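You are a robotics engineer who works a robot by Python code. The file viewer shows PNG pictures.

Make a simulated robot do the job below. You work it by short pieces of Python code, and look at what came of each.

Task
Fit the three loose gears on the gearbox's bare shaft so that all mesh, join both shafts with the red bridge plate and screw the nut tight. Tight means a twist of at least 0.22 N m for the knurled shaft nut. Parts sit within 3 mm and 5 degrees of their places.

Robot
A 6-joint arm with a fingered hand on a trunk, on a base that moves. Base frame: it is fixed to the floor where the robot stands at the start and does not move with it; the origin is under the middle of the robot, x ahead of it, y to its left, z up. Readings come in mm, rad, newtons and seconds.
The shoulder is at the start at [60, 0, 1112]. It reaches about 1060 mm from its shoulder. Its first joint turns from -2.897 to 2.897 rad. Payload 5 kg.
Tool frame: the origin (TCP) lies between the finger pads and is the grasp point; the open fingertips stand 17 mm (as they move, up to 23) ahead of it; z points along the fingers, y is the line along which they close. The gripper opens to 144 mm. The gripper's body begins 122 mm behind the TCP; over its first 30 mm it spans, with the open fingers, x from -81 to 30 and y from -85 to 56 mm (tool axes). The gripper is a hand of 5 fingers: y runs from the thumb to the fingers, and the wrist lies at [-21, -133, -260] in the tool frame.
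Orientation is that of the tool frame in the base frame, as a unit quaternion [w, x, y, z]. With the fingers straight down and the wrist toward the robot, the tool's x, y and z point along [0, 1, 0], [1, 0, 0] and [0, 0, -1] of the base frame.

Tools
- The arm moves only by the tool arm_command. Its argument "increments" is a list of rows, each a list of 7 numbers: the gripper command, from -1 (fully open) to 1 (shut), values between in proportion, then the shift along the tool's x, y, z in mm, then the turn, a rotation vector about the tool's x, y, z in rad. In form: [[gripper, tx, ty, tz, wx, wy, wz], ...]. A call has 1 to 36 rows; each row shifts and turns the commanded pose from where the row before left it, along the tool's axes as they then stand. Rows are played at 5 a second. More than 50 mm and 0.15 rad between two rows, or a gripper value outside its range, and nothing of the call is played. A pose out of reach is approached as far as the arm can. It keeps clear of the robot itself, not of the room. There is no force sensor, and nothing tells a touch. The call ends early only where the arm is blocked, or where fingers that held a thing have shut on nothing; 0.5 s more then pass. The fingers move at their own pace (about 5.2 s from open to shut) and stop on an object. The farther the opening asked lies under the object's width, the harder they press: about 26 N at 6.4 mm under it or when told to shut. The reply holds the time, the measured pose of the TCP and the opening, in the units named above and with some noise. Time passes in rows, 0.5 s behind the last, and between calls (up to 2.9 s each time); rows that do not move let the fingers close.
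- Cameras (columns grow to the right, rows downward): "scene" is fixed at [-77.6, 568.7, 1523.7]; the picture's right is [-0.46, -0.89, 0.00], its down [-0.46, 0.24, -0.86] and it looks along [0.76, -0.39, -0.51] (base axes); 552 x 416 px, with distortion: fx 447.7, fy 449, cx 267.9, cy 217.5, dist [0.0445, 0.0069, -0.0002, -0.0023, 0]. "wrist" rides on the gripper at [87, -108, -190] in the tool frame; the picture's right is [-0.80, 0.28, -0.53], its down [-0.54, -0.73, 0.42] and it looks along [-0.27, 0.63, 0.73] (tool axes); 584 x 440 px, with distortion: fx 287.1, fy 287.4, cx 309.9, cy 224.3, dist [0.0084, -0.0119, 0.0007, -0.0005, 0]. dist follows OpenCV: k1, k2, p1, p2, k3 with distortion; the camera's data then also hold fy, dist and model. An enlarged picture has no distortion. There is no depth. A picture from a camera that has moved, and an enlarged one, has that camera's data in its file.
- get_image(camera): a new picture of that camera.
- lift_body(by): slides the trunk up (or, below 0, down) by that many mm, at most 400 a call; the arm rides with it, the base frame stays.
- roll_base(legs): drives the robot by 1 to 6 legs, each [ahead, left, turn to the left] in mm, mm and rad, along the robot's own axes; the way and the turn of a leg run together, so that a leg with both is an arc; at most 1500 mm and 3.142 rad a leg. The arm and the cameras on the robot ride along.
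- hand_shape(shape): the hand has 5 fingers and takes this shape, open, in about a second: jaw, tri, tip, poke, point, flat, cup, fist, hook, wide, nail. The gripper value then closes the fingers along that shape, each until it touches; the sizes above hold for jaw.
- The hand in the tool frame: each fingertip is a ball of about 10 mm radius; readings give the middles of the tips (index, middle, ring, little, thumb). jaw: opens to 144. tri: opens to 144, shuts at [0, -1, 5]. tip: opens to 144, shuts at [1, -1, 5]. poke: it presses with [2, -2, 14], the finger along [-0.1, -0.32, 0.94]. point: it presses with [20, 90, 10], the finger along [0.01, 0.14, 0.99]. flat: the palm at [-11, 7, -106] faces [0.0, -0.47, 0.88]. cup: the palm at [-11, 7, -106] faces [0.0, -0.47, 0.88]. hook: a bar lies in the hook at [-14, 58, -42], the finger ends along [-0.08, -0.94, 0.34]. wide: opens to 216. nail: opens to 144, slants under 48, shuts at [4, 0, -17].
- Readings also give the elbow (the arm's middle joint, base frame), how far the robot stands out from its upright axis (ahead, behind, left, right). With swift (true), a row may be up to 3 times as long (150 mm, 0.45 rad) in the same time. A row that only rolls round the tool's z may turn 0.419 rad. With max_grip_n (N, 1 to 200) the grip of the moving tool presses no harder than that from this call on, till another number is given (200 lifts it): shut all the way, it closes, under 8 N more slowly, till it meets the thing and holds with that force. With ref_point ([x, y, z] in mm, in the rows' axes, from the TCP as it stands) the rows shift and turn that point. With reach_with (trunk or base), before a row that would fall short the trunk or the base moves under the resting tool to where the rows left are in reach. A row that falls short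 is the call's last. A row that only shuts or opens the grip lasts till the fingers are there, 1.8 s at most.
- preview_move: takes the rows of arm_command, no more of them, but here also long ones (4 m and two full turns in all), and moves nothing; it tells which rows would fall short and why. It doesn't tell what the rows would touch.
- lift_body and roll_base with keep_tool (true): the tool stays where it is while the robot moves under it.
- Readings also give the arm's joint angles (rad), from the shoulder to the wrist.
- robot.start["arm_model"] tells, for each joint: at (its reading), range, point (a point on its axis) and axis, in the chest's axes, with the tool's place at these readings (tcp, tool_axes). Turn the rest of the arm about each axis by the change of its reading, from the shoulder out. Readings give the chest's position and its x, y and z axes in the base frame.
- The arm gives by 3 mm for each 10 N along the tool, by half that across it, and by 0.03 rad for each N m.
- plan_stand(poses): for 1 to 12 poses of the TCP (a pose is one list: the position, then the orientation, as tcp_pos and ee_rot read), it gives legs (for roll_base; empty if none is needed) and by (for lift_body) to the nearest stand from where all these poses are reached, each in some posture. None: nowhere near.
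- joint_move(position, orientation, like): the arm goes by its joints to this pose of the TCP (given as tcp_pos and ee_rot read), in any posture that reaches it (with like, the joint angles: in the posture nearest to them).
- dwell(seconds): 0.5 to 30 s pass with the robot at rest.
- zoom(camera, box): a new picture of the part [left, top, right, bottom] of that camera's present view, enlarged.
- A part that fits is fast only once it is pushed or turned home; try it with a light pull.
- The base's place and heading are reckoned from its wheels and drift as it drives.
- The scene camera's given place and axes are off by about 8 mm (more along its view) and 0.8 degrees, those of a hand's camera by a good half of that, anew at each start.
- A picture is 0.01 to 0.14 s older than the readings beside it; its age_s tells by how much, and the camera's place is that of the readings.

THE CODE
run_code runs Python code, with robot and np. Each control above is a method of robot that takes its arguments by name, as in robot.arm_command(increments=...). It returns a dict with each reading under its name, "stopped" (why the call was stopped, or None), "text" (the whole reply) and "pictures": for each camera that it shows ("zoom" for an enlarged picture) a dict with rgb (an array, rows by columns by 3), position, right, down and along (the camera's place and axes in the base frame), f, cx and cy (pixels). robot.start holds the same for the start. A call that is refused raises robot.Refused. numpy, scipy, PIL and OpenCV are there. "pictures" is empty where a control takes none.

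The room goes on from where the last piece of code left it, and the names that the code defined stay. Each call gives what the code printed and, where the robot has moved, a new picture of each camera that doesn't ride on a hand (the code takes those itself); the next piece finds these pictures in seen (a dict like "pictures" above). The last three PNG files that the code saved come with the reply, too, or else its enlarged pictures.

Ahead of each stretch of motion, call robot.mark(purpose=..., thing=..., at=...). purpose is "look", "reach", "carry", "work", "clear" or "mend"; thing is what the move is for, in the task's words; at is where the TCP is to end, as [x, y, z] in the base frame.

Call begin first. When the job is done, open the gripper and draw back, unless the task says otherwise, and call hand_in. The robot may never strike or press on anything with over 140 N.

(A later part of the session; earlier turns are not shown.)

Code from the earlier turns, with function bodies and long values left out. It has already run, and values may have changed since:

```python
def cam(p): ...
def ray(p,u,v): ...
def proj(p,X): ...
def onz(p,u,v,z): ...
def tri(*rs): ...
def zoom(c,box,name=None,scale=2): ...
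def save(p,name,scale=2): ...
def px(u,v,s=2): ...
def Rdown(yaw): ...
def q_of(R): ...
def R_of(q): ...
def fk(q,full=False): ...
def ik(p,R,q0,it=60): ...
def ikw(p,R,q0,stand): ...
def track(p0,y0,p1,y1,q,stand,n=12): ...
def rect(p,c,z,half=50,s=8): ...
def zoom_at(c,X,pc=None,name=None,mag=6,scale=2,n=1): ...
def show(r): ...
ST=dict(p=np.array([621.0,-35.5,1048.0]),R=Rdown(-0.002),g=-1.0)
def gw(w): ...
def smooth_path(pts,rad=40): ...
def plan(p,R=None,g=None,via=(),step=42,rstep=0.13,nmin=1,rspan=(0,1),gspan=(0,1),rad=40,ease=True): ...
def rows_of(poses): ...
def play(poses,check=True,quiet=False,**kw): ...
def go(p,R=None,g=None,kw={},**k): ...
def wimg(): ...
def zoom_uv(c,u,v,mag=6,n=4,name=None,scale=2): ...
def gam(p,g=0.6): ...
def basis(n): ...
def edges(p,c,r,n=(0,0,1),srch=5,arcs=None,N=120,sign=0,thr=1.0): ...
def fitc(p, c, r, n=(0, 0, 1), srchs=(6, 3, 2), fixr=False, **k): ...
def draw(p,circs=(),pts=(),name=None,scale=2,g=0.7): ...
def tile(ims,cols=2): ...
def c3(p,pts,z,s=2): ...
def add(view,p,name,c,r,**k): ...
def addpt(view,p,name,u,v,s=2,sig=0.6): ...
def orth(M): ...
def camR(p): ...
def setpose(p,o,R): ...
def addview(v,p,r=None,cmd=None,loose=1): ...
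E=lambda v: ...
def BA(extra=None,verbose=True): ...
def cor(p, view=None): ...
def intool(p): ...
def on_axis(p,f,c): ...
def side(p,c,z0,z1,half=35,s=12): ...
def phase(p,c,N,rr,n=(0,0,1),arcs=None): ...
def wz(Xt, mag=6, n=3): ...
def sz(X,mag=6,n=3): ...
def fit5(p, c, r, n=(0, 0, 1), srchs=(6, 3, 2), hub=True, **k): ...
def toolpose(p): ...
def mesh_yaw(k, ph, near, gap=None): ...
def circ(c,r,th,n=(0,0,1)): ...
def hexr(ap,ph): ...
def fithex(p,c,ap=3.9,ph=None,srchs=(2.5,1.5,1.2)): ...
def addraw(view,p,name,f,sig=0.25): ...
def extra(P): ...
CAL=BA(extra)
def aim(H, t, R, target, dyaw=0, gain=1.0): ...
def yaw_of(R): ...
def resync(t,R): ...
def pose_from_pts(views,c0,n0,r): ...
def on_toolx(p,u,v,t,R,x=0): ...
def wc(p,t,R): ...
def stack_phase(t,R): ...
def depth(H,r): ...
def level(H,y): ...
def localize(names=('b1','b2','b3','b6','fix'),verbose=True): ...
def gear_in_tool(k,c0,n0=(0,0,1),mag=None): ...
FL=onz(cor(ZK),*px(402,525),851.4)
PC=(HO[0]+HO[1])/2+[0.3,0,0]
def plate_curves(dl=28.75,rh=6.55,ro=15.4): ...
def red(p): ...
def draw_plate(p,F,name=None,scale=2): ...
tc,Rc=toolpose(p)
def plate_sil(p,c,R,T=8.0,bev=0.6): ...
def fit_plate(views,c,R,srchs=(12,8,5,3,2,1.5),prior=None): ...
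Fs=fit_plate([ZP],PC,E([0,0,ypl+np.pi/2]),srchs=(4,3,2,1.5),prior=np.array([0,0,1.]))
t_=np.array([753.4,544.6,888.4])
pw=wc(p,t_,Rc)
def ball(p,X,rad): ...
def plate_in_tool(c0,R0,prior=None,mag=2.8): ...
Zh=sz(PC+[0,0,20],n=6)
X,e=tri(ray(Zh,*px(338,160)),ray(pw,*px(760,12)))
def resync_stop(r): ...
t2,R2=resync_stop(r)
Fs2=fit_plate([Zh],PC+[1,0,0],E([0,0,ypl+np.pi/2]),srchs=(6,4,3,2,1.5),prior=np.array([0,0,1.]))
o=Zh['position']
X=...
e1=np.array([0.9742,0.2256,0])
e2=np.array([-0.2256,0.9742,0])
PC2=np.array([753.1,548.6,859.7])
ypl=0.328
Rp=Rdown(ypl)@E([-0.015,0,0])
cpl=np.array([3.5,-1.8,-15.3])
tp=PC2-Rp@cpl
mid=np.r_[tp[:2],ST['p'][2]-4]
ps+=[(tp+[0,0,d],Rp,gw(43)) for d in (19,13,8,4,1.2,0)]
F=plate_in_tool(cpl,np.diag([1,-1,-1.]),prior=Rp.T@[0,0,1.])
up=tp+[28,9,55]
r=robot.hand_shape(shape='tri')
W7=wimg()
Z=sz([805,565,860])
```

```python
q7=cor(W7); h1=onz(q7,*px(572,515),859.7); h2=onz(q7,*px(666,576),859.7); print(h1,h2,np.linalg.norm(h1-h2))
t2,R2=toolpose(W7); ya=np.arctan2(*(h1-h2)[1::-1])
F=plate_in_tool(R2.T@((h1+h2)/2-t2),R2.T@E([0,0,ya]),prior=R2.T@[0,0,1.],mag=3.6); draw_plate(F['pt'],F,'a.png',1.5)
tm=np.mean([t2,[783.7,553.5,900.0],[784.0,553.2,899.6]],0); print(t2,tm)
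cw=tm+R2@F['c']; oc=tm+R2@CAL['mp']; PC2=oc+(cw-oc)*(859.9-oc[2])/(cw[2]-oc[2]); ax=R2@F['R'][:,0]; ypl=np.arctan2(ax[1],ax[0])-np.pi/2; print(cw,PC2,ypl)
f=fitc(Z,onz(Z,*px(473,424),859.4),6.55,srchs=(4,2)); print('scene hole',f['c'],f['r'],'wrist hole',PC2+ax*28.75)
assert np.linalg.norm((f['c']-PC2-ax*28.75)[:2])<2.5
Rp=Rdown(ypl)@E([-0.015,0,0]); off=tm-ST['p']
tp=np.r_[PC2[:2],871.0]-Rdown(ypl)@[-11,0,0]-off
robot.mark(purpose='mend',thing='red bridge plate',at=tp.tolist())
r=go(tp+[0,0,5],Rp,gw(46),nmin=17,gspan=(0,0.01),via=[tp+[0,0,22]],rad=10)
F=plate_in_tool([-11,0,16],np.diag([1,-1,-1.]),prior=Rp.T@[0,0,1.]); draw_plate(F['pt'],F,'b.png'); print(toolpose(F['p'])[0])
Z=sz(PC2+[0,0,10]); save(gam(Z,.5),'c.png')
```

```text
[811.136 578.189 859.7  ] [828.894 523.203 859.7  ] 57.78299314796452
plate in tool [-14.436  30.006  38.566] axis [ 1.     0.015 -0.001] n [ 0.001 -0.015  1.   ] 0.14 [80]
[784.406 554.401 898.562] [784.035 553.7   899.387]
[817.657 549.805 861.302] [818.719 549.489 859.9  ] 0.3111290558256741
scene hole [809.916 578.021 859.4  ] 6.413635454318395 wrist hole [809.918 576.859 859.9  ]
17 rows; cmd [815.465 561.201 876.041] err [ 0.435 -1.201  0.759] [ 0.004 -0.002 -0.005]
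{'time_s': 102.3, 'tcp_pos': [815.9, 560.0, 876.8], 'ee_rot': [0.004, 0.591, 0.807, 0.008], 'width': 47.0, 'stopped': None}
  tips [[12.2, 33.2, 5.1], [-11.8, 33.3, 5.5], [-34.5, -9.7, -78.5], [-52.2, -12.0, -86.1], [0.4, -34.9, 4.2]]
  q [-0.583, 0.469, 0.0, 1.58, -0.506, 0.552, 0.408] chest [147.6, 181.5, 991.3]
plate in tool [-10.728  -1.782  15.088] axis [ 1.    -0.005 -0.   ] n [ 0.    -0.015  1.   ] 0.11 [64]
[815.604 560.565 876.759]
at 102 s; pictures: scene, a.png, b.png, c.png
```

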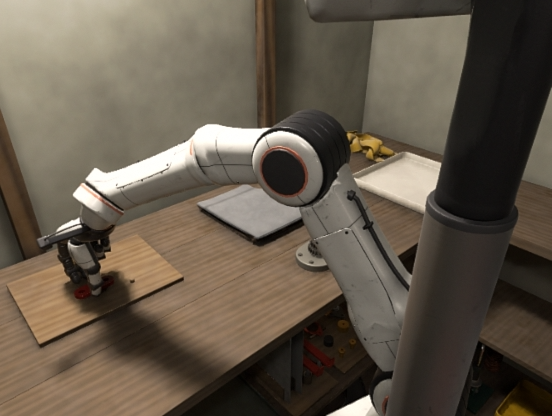

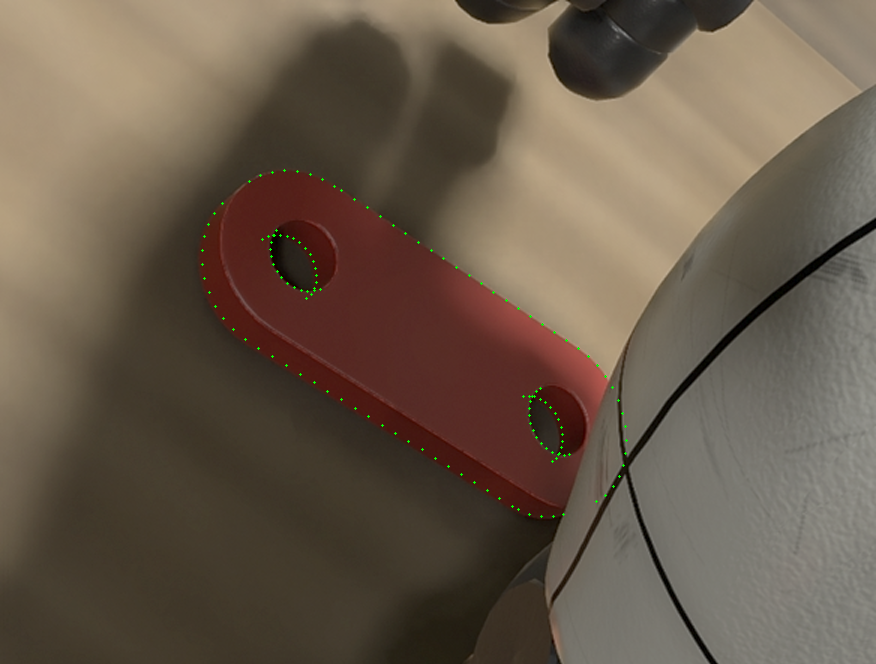

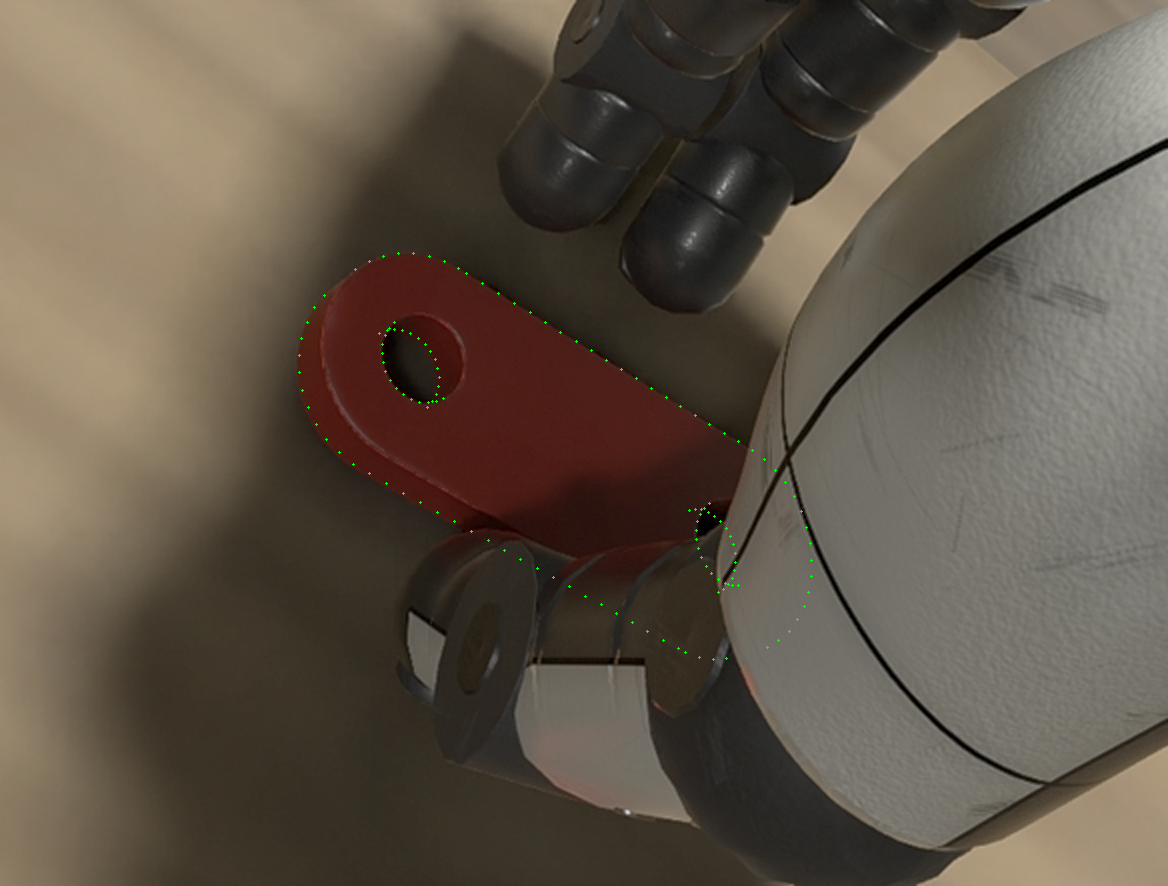

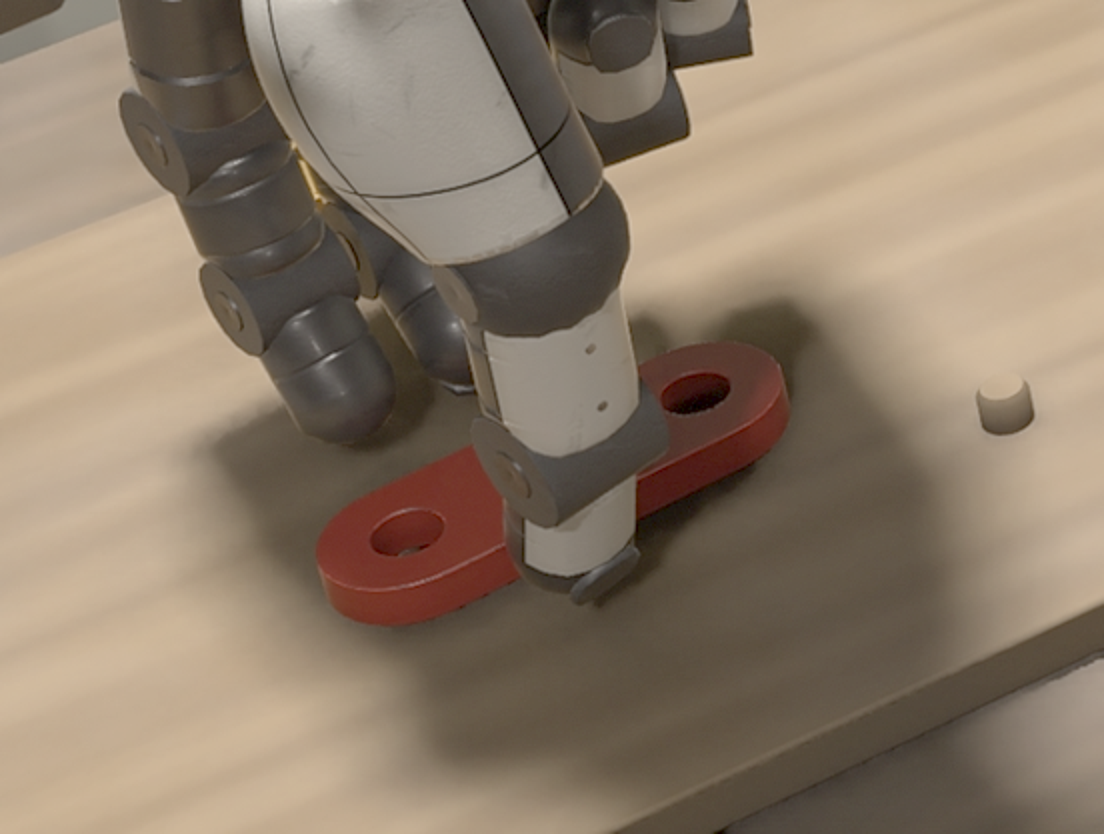

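```python
q=ST['p']+Rdown(ypl)@[0,-1.0,6.0]
r=play([((ST['p']+q)/2,Rp,gw(43)),(q,Rp,gw(40)),(q,Rp,gw(40)),(q,Rp,gw(26))],max_grip_n=4)
F=plate_in_tool([-11,-0.7,9.6],F['R'],prior=Rp.T@[0,0,1.]); im1=draw_plate(F['pt'],F,scale=1.3); print(toolpose(F['p'])[0])
assert not r['stopped'] and F['N'][0]>30
bis=(e1-e2)/np.sqrt(2); yc=0.2276+np.pi/4; RC=Rdown(yc)@E([-0.015,0,0])
C=FL+bis*(11+20)-Rdown(yc)@[F['c'][0],F['c'][1],0]-[0.2,-0.9,0]; C[2]=q[2]+0.2
robot.mark(purpose='mend',thing='red bridge plate',at=(C-20*bis).tolist())
r=go(C,RC,step=13,rstep=0.08)
F=plate_in_tool(F['c'],F['R'],prior=RC.T@[0,0,1.]); im2=draw_plate(F['pt'],F,scale=1.3); print(toolpose(F['p'])[0]); save(tile([im1,im2]),'a.png',1)
Z=sz(FL+bis*25+[0,0,10]); save(gam(Z,.5),'c.png')
```

```text
4 rows; cmd [814.513 560.895 870.041] err [-0.413 -0.595 -1.041] [ 0.003  0.001 -0.005]
{'time_s': 104.7, 'tcp_pos': [814.1, 560.3, 869.0], 'ee_rot': [0.003, 0.591, 0.807, 0.007], 'width': 30.6, 'stopped': None}
  tips [[11.9, 24.6, 4.7], [-13.0, 24.9, 4.6], [-34.6, -10.2, -83.7], [-50.7, -9.9, -93.7], [0.5, -24.2, 4.2]]
  q [-0.583, 0.471, 0.0, 1.593, -0.513, 0.534, 0.426] chest [147.6, 181.5, 991.3]
plate in tool [-10.598   0.863   9.699] axis [ 0.999 -0.041 -0.001] n [ 0.    -0.015  1.   ] 0.33 [42]
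[813.5   559.76  869.783]
14 rows; cmd [710.738 660.305 870.241] err [-1.038  0.095 -0.441] [-0.006  0.002 -0.002]
{'time_s': 107.9, 'tcp_pos': [709.7, 660.4, 869.8], 'ee_rot': [0.002, 0.276, 0.961, 0.004], 'width': 25.8, 'stopped': None}
  tips [[12.5, 22.7, 6.1], [-12.4, 23.5, 6.1], [-35.0, -9.7, -78.8], [-50.8, -11.3, -88.3], [0.5, -24.2, 4.2]]
  q [-0.67, 0.456, 0.0, 1.614, 0.311, 0.564, -0.831] chest [147.5, 181.7, 991.3]
plate in tool [-10.598   0.863   9.699] axis [ 0.998 -0.061 -0.001] n [ 0.    -0.015  1.   ] nan [0]
[709.22  661.402 869.786]
at 108 s; pictures: scene, a.png, c.png
```

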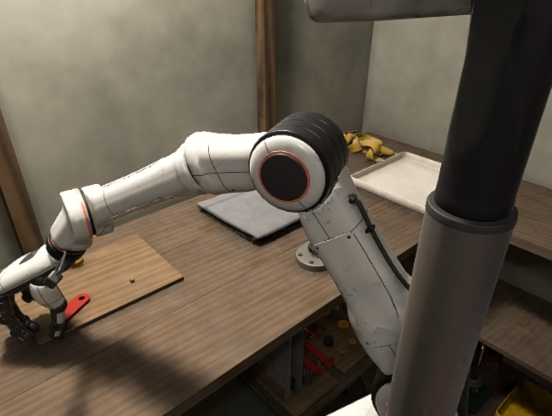

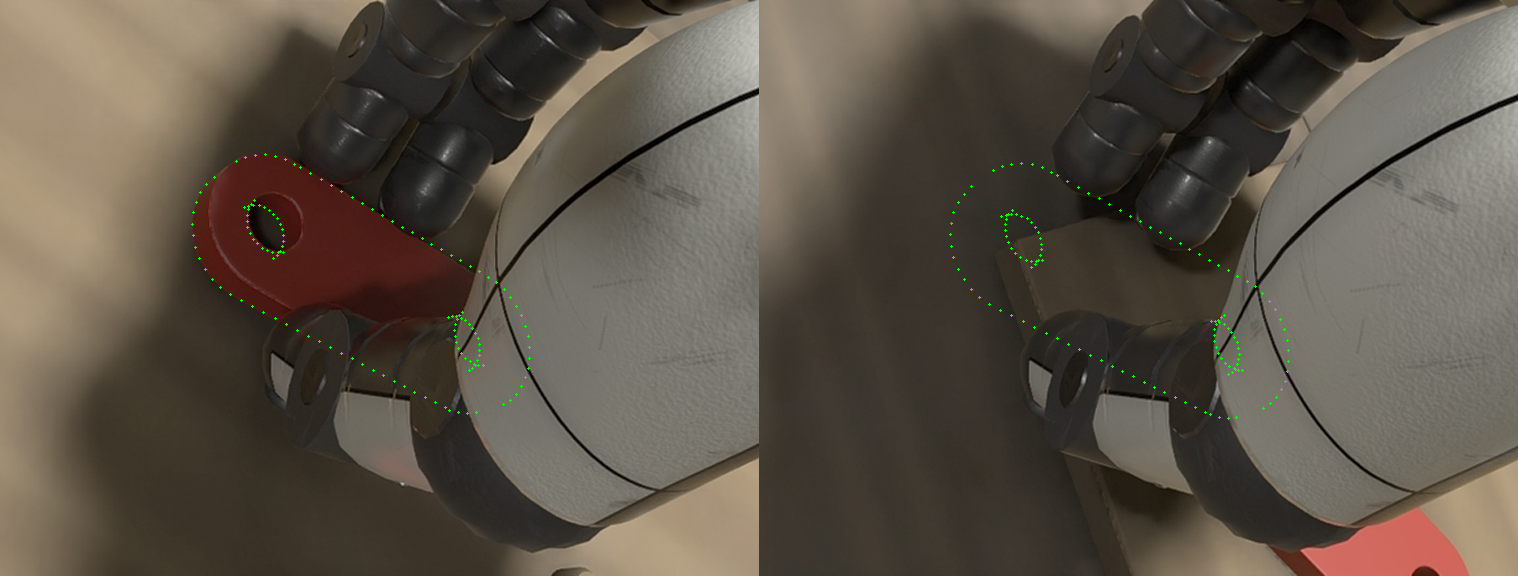

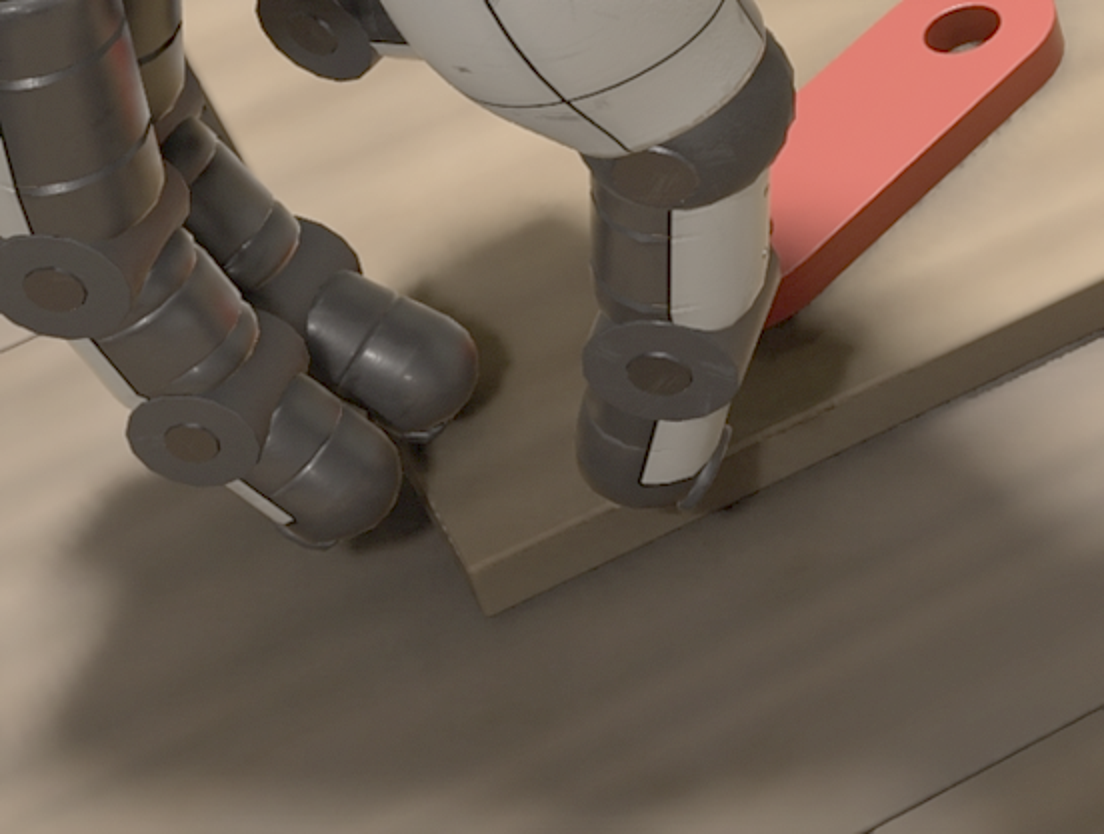

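```python
def ab(X): return np.array([(X-FL)@e1,(X-FL)@e2])
hr=fitc(Z,onz(Z,*px(962,28),859.4),6.55,srchs=(4,2))['c']; d=onz(Z,*px(790,268),859.4)-onz(Z,*px(1040,45),859.4); d/=np.linalg.norm(d)
def plate_scene(c0,ang,name=None):
    Z=sz(c0,n=4); F=fit_plate([Z],c0,E([0,0,ang]),srchs=(8,5,3,2,1.5),prior=np.array([0,0,1.])); o=Z['position']
    F['w']=o+(F['c']-o)*(859.7-o[2])/(F['c'][2]-o[2]); F['ang']=np.arctan2(F['R'][1,0],F['R'][0,0]); F['Z']=Z
    print('scene plate',F['w'],'zfit',round(F['c'][2],1),'ab',ab(F['w']),'ang',round(F['ang'],3),round(F['res'],2),F['N'])
    if name: draw_plate(Z,F,name)
    return F
c0=hr+28.75*d; print(c0,np.arctan2(d[1],d[0]))
Fs=plate_scene(c0,np.arctan2(d[1],d[0]),'a.png')
assert np.linalg.norm((Fs['w']-c0)[:2])<3
PC2=(Fs['w']+c0)/2; ypl=Fs['ang']-np.pi/2; Rp=Rdown(ypl)@E([-0.015,0,0])
tp=np.r_[PC2[:2],869.0]-Rdown(ypl)@[-6,0,0]-[-0.7,0,0]
robot.mark(purpose='mend',thing='red bridge plate',at=tp.tolist())
r=go(tp+[0,0,1.5],Rp,gw(44),via=[ST['p']+[3,-3,16],tp+[0,0,16]],step=16,rad=10,gspan=(0,0.3),rspan=(0.05,0.8))
F=plate_in_tool([-6,0,10],np.diag([1,-1,-1.]),prior=Rp.T@[0,0,1.]); draw_plate(F['pt'],F,'b.png'); print(toolpose(F['p'])[0])
```

```text
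[767.873 602.924 859.4  ] 2.278222456445808
scene plate [766.461 603.163 859.7  ] zfit 875.2 ab [ 55.218 -82.353] ang 2.301 0.25 [107]
9 rows; cmd [763.865 607.513 870.5  ] err [ 0.735  0.087 -0.8  ] [ 0.002 -0.001 -0.004]
{'time_s': 110.0, 'tcp_pos': [764.6, 607.6, 869.7], 'ee_rot': [0.003, 0.41, 0.912, 0.008], 'width': 43.4, 'stopped': None}
  tips [[11.8, 31.0, 5.9], [-12.0, 31.4, 6.1], [-35.0, -10.0, -77.9], [-50.8, -11.3, -88.3], [0.8, -33.7, 3.6]]
  q [-0.6, 0.443, 0.0, 1.634, 0.079, 0.476, -0.403] chest [147.6, 181.6, 991.3]
plate in tool [-5.608 -2.798  9.692] axis [1.    0.001 0.   ] n [ 0.    -0.015  1.   ] 0.1 [25]
[764.908 607.567 870.338]
at 110 s; pictures: scene, a.png, b.png
```

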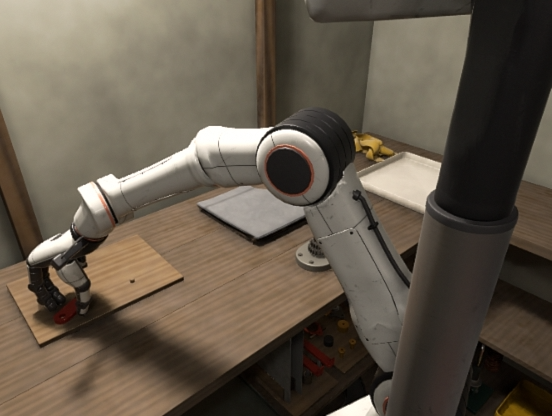

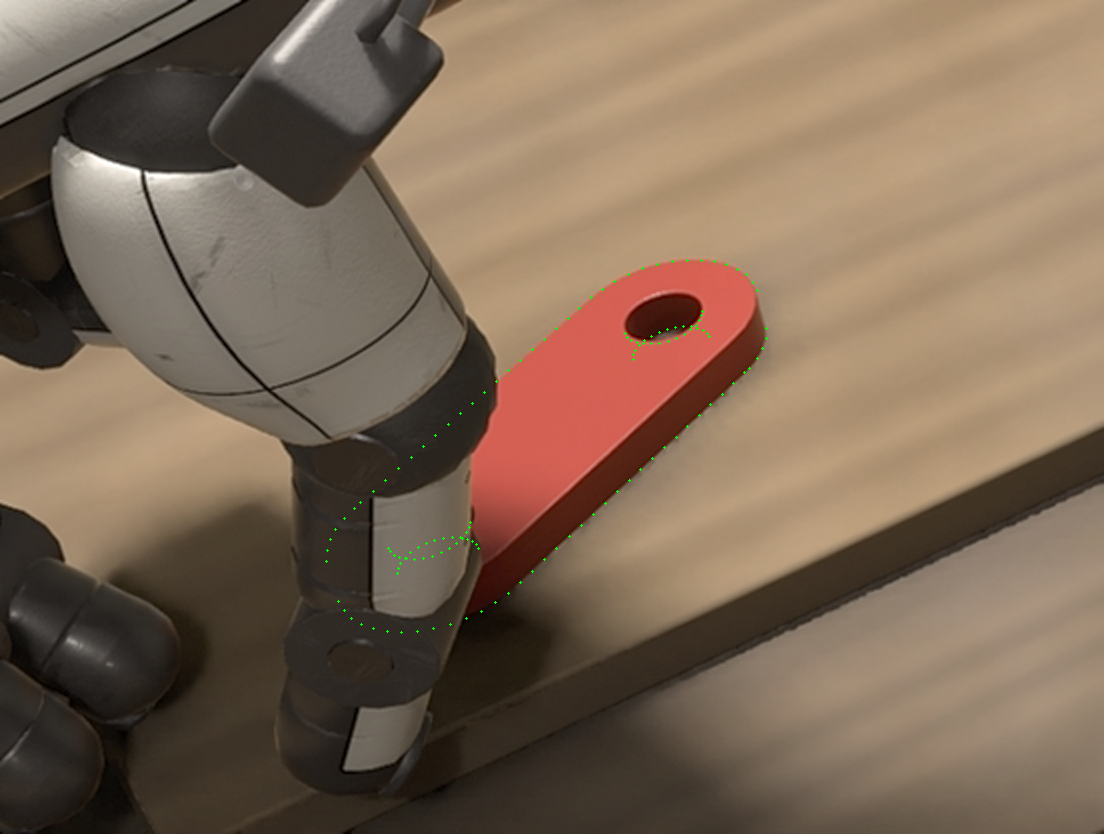

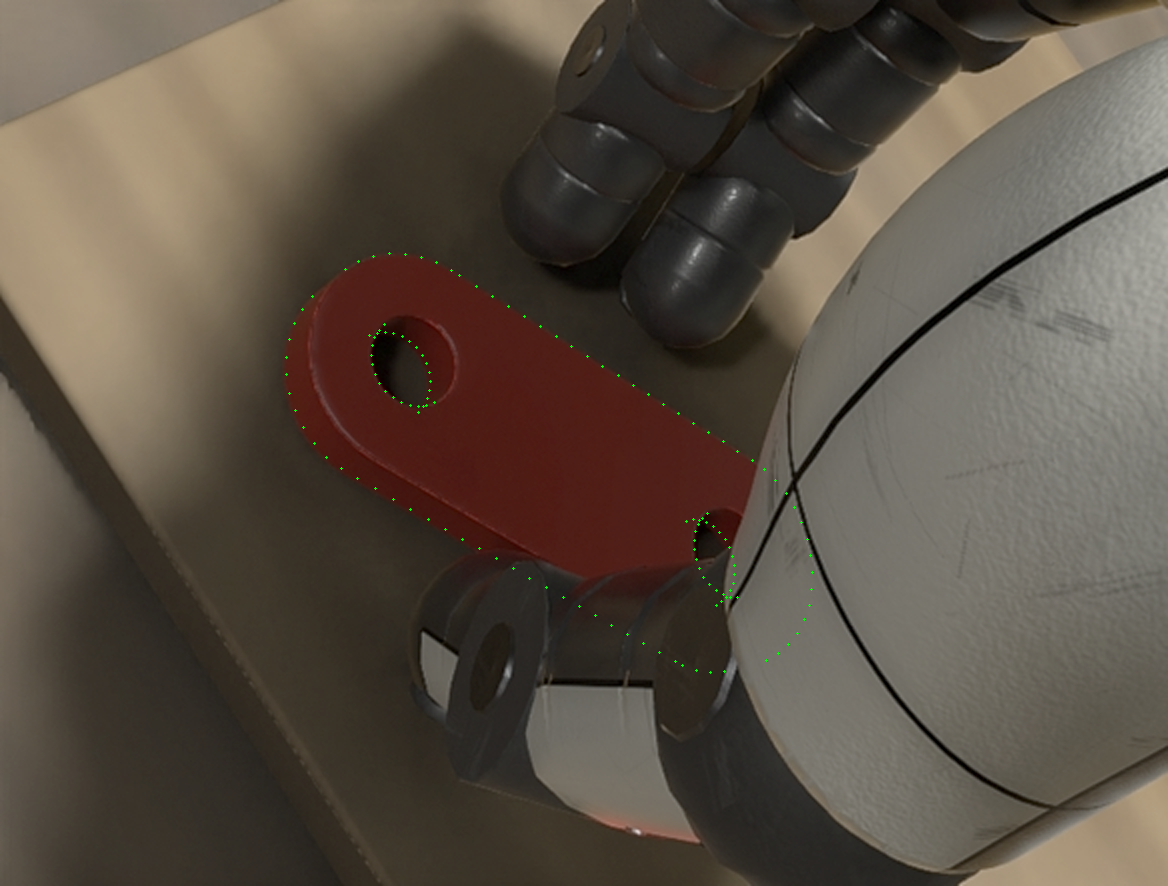

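```python
q=ST['p']+Rdown(ypl)@[0,-1.6,1.3]
r=play([(q,Rp,gw(40)),(q,Rp,gw(22))],max_grip_n=5)
def plate_here(F,**k):
    best=None
    p=wz(F['c'],2.8); pt=intool(p)
    for dx in (0,-5,-10,-15,-20,4):
        try: G_=fit_plate([pt],F['c']+[dx,0,0],F['R'],**k)
        except Exception: continue
        if best is None or G_['N'][0]/(0.15+np.nan_to_num(G_['res'],nan=9))>best['N'][0]/(0.15+np.nan_to_num(best['res'],nan=9)): best=G_
    F=best; F['p']=p; F['pt']=pt; F['n']=-F['R'][:,2]
    print('plate in tool',F['c'],'axis',F['R'][:,0],'n',F['n'],round(F['res'],2),F['N']); return F
import warnings; warnings.filterwarnings('ignore')
F['c']=F['c']+[0,2,-0.8]; F=plate_here(F,prior=Rp.T@[0,0,1.]); im1=draw_plate(F['pt'],F,scale=1.3)
assert not r['stopped'] and r['width']>25
yc=0.2276+np.radians(55); goal=FL+14*e1-13*e2
pc0=q+Rp@F['c']; mid=pc0+(goal-pc0)*0.42; ym=ypl+(yc-ypl)*0.42; Rm=Rdown(ym)@E([-0.015,0,0])
C=mid-Rm@F['c']; C[2]=q[2]
robot.mark(purpose='mend',thing='red bridge plate',at=[702,667,869])
r=go(C,Rm,step=8,rstep=0.06)
F=plate_here(F,prior=Rm.T@[0,0,1.]); im2=draw_plate(F['pt'],F,scale=1.3); save(tile([im1,im2]),'a.png',1)
Z=sz(C-[0,0,5]); save(gam(Z,.5),'c.png')
```

```text
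2 rows; cmd [762.673 606.446 869.2  ] err [ 0.627 -0.546  1.5  ] [ 0.002 -0.001 -0.004]
{'time_s': 111.7, 'tcp_pos': [763.3, 605.9, 870.7], 'ee_rot': [0.003, 0.41, 0.912, 0.008], 'width': 26.6, 'stopped': None}
  tips [[11.9, 21.9, 5.9], [-11.9, 22.4, 6.0], [-34.9, -10.1, -85.9], [-51.6, -10.1, -94.1], [0.3, -24.8, 3.7]]
  q [-0.6, 0.44, 0.0, 1.641, 0.08, 0.469, -0.403] chest [147.5, 181.5, 991.3]
plate in tool [-6.406 -0.302 11.705] axis [ 1.    -0.007 -0.   ] n [ 0.    -0.015  1.   ] 0.18 [39]
7 rows; cmd [738.221 630.693 869.2  ] err [ 1.879 -1.493  2.1  ] [ 0.001 -0.002 -0.007]
{'time_s': 113.4, 'tcp_pos': [740.1, 629.2, 871.3], 'ee_rot': [0.003, 0.322, 0.947, 0.008], 'width': 26.0, 'stopped': None}
  tips [[11.9, 20.9, 5.0], [-12.1, 20.3, 4.5], [-34.1, -8.1, -90.5], [-52.0, -8.7, -98.0], [0.3, -24.8, 3.7]]
  q [-0.616, 0.449, 0.0, 1.627, 0.286, 0.534, -0.761] chest [147.5, 181.3, 991.3]
plate in tool [-7.302 -2.54   9.716] axis [1.    0.017 0.   ] n [ 0.    -0.015  1.   ] 0.03 [27]
at 113 s; pictures: scene, a.png, c.png
```

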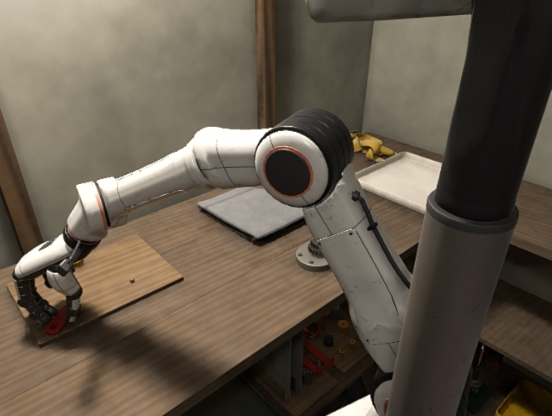

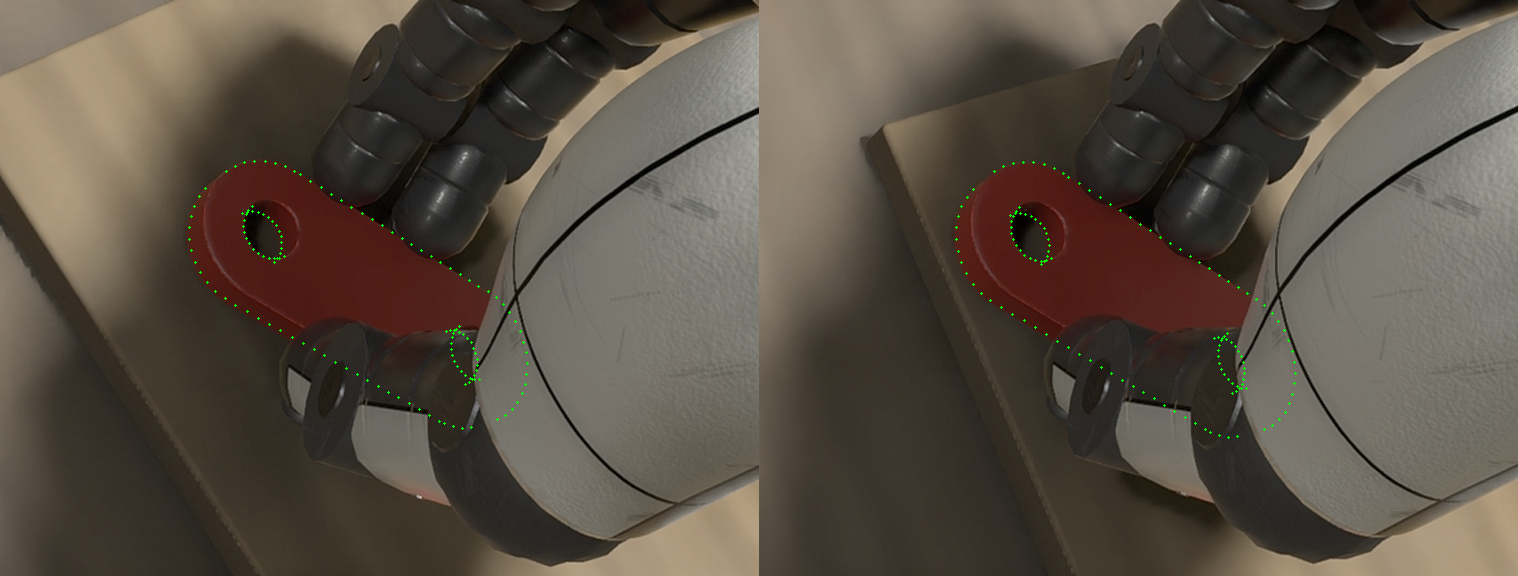

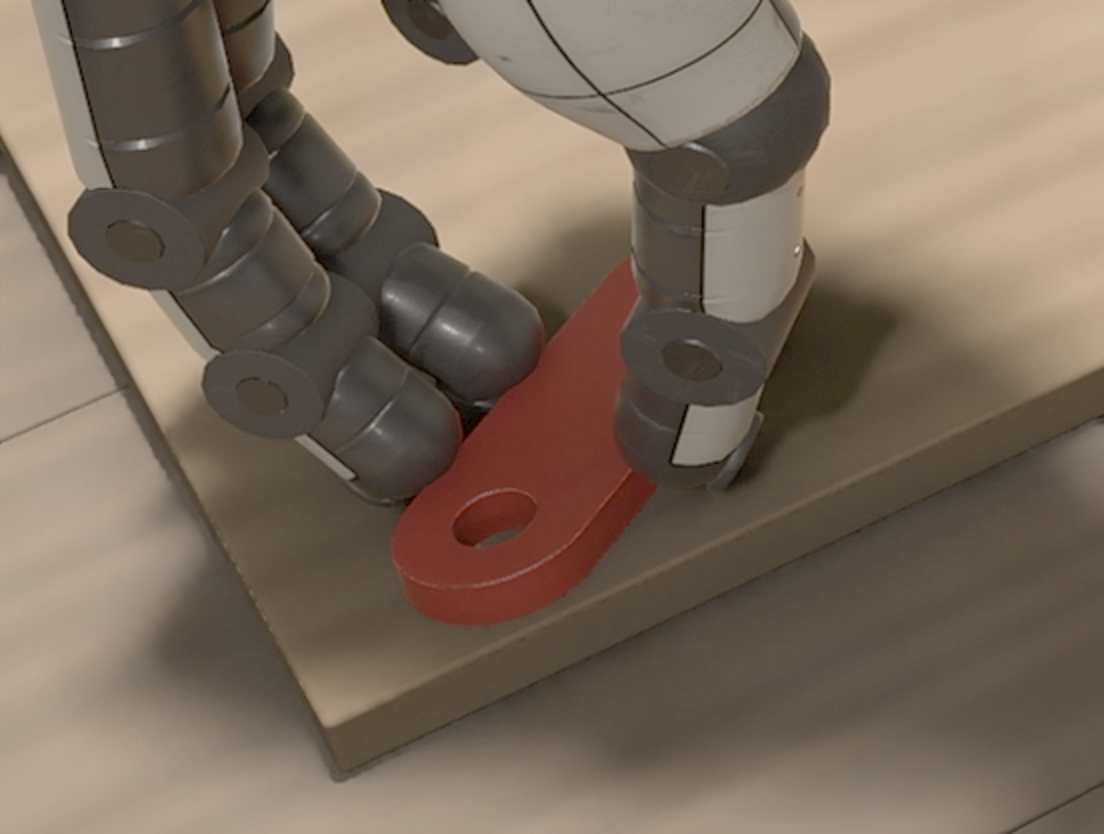

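```python
def front_hole(Z,c0):
    best=None
    for dx in (0,-2,2,-4,4):
        for dy in (0,-2,2,-4,4):
            try: f=fitc(Z,np.array([c0[0]+dx,c0[1]+dy,c0[2]]),6.55,srchs=(4,3,2),sign=1)
            except Exception: continue
            if abs(f['r']-6.6)<0.3 and (best is None or f['N']/(.2+f['res'])>best['N']/(.2+best['res'])): best=f
    return best
f=fitc(Z,onz(Z,*px(494,519),859.5),6.6,srchs=(3,2)); u=Rdown(ym)[:,0]; com=f['c']-28.75*u; print(f['r'],ab(com),'corner',ab(onz(Z,*px(327,727),851.4)))
RC=Rdown(yc)@E([-0.015,0,0]); cin=Rm.T@(com-C)
C2=FL+14.5*e1-13.5*e2-RC@cin; C2[2]=C[2]+0.3
r=go(C2,RC,step=8,rstep=0.06)
F=plate_here(F,prior=RC.T@[0,0,1.]); draw_plate(F['pt'],F,'a.png')
Z=sz(C2-[0,0,5]); save(gam(Z,.5),'c.png')
```

```text
6.449163860910274 [ 39.306 -56.76 ] corner [0.06  0.526]
9 rows; cmd [702.916 665.2   869.5  ] err [ 1.084 -0.6    2.9  ] [-0.001 -0.003 -0.007]
{'time_s': 115.7, 'tcp_pos': [704.0, 664.6, 872.4], 'ee_rot': [0.003, 0.194, 0.981, 0.007], 'width': 25.7, 'stopped': None}
  tips [[11.9, 20.9, 5.0], [-12.4, 19.8, 5.0], [-34.1, -8.1, -90.5], [-52.0, -8.7, -98.0], [1.5, -25.0, 4.4]]
  q [-0.649, 0.48, 0.0, 1.578, 0.428, 0.67, -1.131] chest [147.4, 181.4, 991.3]
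plate in tool [-8.145 -5.461  7.049] axis [0.998 0.059 0.001] n [ 0.    -0.015  1.   ] 0.04 [33]
at 116 s; pictures: scene, a.png, c.png
```

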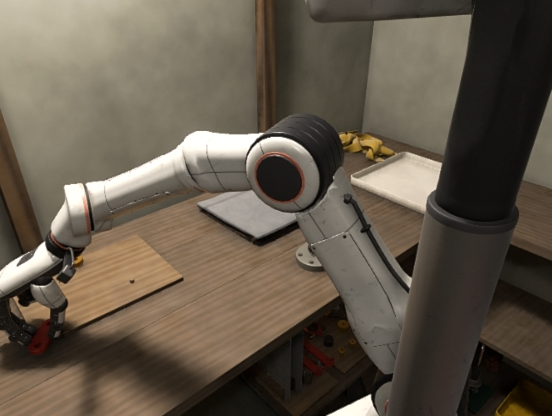

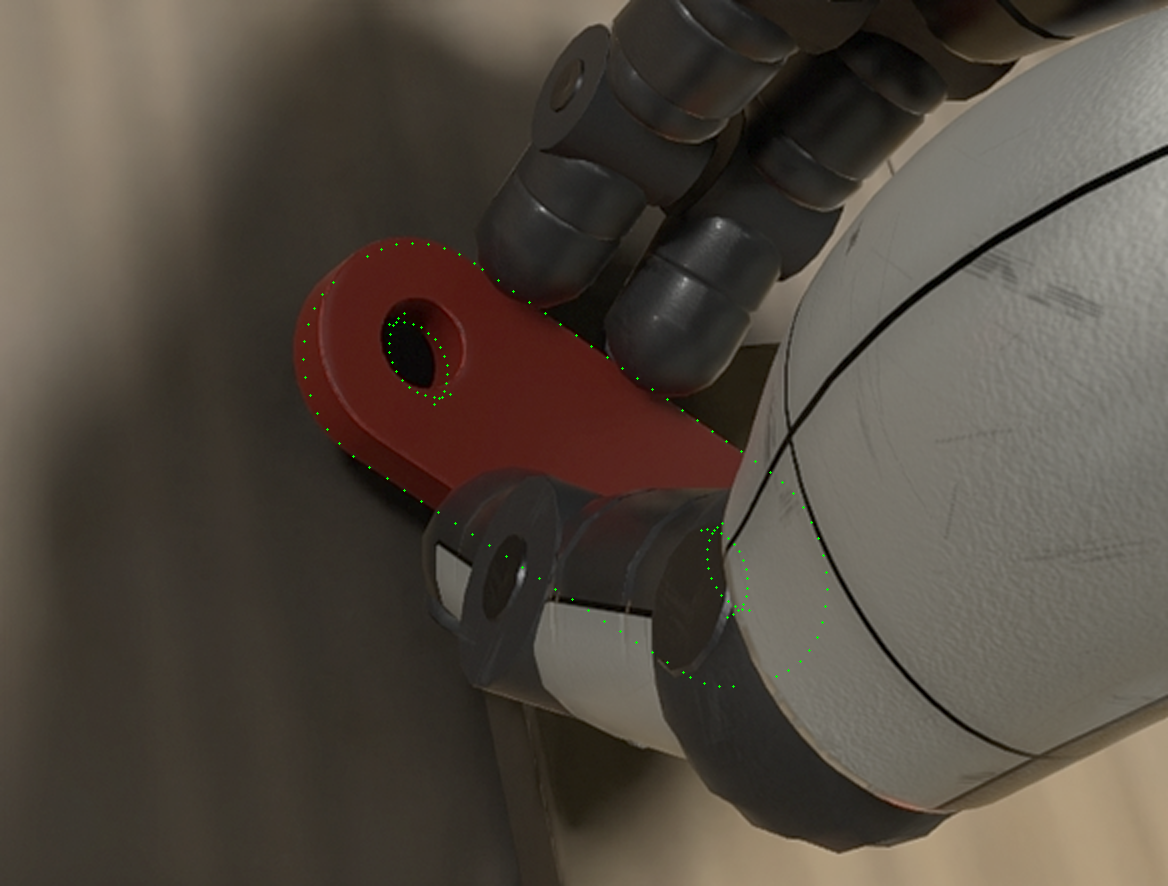

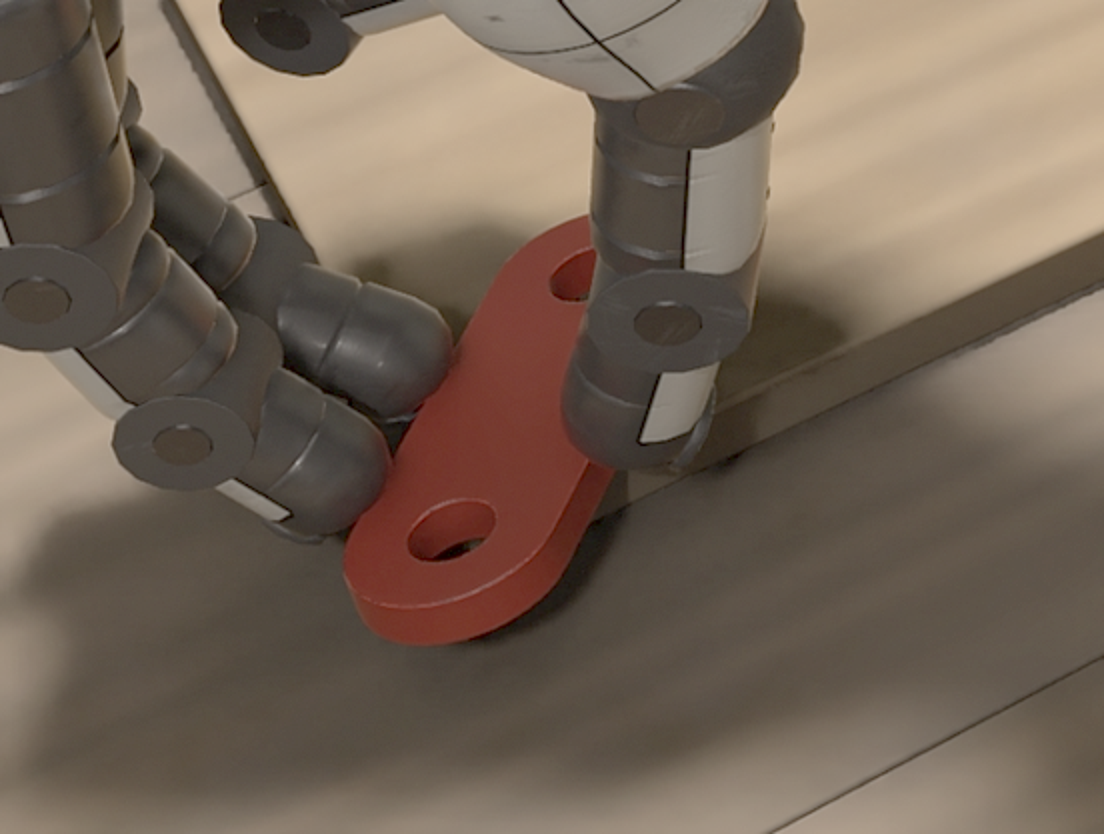

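```python
f=fitc(Z,onz(Z,*px(452,530),859.5),6.6,srchs=(3,2))
dl=onz(Z,*px(352,545),859.5)-onz(Z,*px(506,258),859.5); dl/=np.linalg.norm(dl)
f2=fitc(Z,f['c']-57.5*dl,6.55,srchs=(6,3,2),arcs=[(20,170)]); u=f['c']-f2['c']; print(np.linalg.norm(u),f2['r']); u/=np.linalg.norm(u)
print(np.arctan2(u[1],u[0])-np.pi/2,np.arctan2(dl[1],dl[0])-np.pi/2,yc)
u=(u+dl)/2; com=f['c']-28.75*u; yp=np.arctan2(u[1],u[0])-np.pi/2; print('com',ab(com))
Rg=Rdown(yp)@E([-0.04,0,0]); tg_=np.r_[com[:2],859.9+2.2]+15*u
for nm,tip in (('index',[12,25.5,5.5]),('middle',[-12,25.5,5.5]),('thumb',[0,-26.5,4])): X=tg_+Rg@tip; print(nm,ab(X),X[2])
assert ab(com)[0]>7 and ab(com)[1]<-7 and ab(tg_+Rg@[-12,25.5,5.5])[1]>8 and ab(tg_+Rg@[0,-26.5,4])[0]<-9
q=tg_-[0.3,-0.3,0.3]
robot.mark(purpose='mend',thing='red bridge plate',at=tg_.tolist())
p0=ST['p']+[0,0,1.2]; p1=np.r_[q[:2],p0[2]]
r=play([(p0,RC,gw(42)),((p0+p1)/2,RC,gw(42)),(p1,Rg,gw(42)),((p1+q)/2,Rg,gw(42)),(q,Rg,gw(42))])
Z=sz(C2-[0,0,5]); save(gam(Z,.5),'c.png'); p=wz([-5,0,3],2.8,8); save(gam(p,.5),'a.png'); print(toolpose(p)[0]-tg_)
```

```text
57.59816837707876 6.314034127421131
1.1241542845902197 1.1407163464606858 1.1875310885968813
com [ 13.362 -13.828]
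index [ 8.008 23.06 ] 857.6241274351238
middle [26.88   8.233] 857.6241274351238
thumb [-14.692 -25.257] 857.0434822174103
5 rows; cmd [696.342 667.146 861.8  ] err [-0.142 -0.346  0.8  ] [-0.001 -0.001 -0.001]
{'time_s': 117.2, 'tcp_pos': [696.2, 666.8, 862.6], 'ee_rot': [0.005, 0.218, 0.976, 0.019], 'width': 42.3, 'stopped': None}
  tips [[12.1, 30.8, 5.6], [-11.8, 31.5, 5.8], [-35.9, -8.8, -79.9], [-50.9, -13.0, -90.0], [0.0, -34.0, 3.7]]
  q [-0.663, 0.456, 0.0, 1.646, 0.497, 0.572, -1.101] chest [147.5, 181.7, 991.3]
[-0.147 -0.095 -1.414]
at 117 s; pictures: scene, c.png, a.png
```

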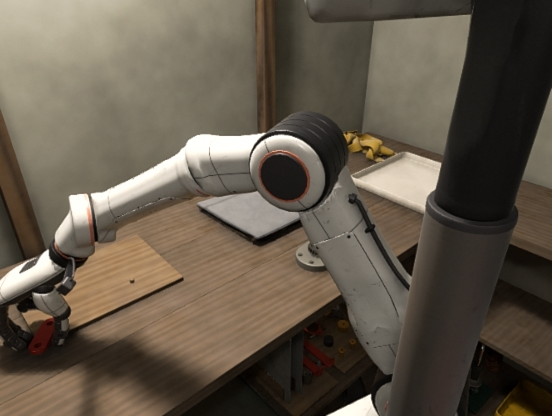

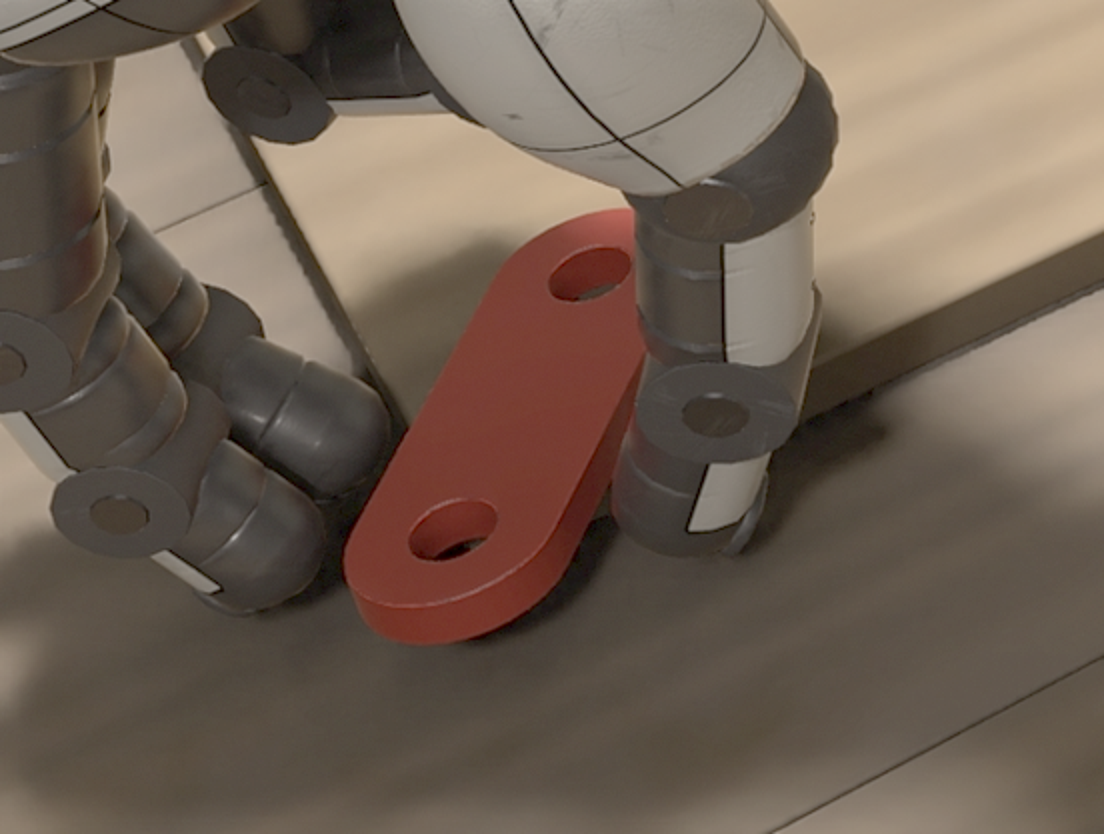

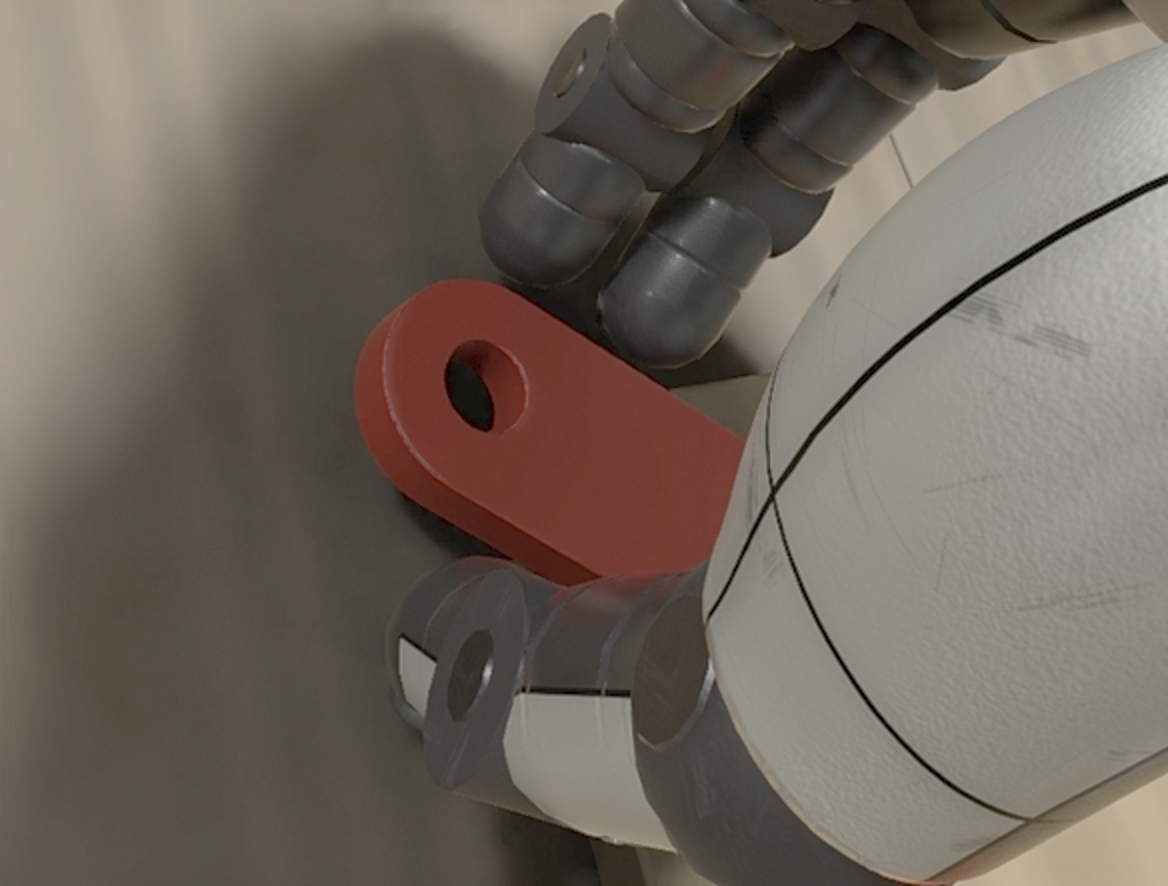

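```python
r=play([(q,Rg,gw(18)),(q,Rg,gw(18))],max_grip_n=16)
assert not r['stopped'] and r['width']>26
robot.mark(purpose='carry',thing='red bridge plate',at=[696,17,922])
r=go(q+[0,0,32],step=10)
Z=sz(q+[8,-8,28],n=5); p=wz([-5,0,3],2.8,8); tc,Rc=toolpose(p); t_=np.mean([tc,r['tcp_pos'],ST['p']],0); pw=wc(p,t_,Rc)
Fw=fit_plate([Z,pw],com+[0,0,32],E([0,0,yp+np.pi/2]),srchs=(15,12,8,5,3,2,1.5)); print(Fw)
print('in tool',Rc.T@(Fw['c']-t_),(Rc.T@Fw['R']).T)
draw_plate(Z,Fw,'c.png'); draw_plate(pw,Fw,'a.png')
```

```text
2 rows; cmd [696.342 667.146 861.8  ] err [-0.042 -0.246  0.5  ] [-0.001 -0.001 -0.001]
{'time_s': 118.5, 'tcp_pos': [696.3, 666.9, 862.3], 'ee_rot': [0.005, 0.218, 0.976, 0.019], 'width': 30.0, 'stopped': None}
  tips [[12.1, 23.4, 5.1], [-11.5, 24.3, 4.7], [-35.3, -8.5, -88.6], [-51.2, -9.4, -97.4], [0.9, -23.9, 3.9]]
  q [-0.663, 0.457, 0.0, 1.648, 0.499, 0.572, -1.103] chest [147.5, 181.8, 991.3]
6 rows; cmd [696.342 667.146 893.8  ] err [ 2.258  0.554 -0.   ] [-0.001 -0.001 -0.001]
{'time_s': 120.0, 'tcp_pos': [698.6, 667.7, 893.8], 'ee_rot': [0.005, 0.218, 0.976, 0.019], 'width': 26.7, 'stopped': None}
  tips [[12.3, 23.6, 5.9], [-11.8, 24.1, 5.8], [-35.6, -7.6, -93.8], [-52.1, -7.1, -100.2], [0.9, -23.9, 3.9]]
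  q [-0.663, 0.422, 0.0, 1.613, 0.414, 0.639, -1.044] chest [147.5, 181.7, 991.3]
{'c': array([713.236, 661.546, 889.568]), 'R': array([[-0.909, -0.416,  0.029],
       [ 0.417, -0.908,  0.03 ],
       [ 0.014,  0.039,  0.999]]), 'res': np.float64(0.28676766038089696), 'N': [70, 50]}
in tool [-16.611   1.58    4.229] [[ 1.    -0.01  -0.015]
 [-0.012 -0.997 -0.078]
 [-0.014  0.078 -0.997]]
at 120 s; pictures: scene, c.png, a.png
```

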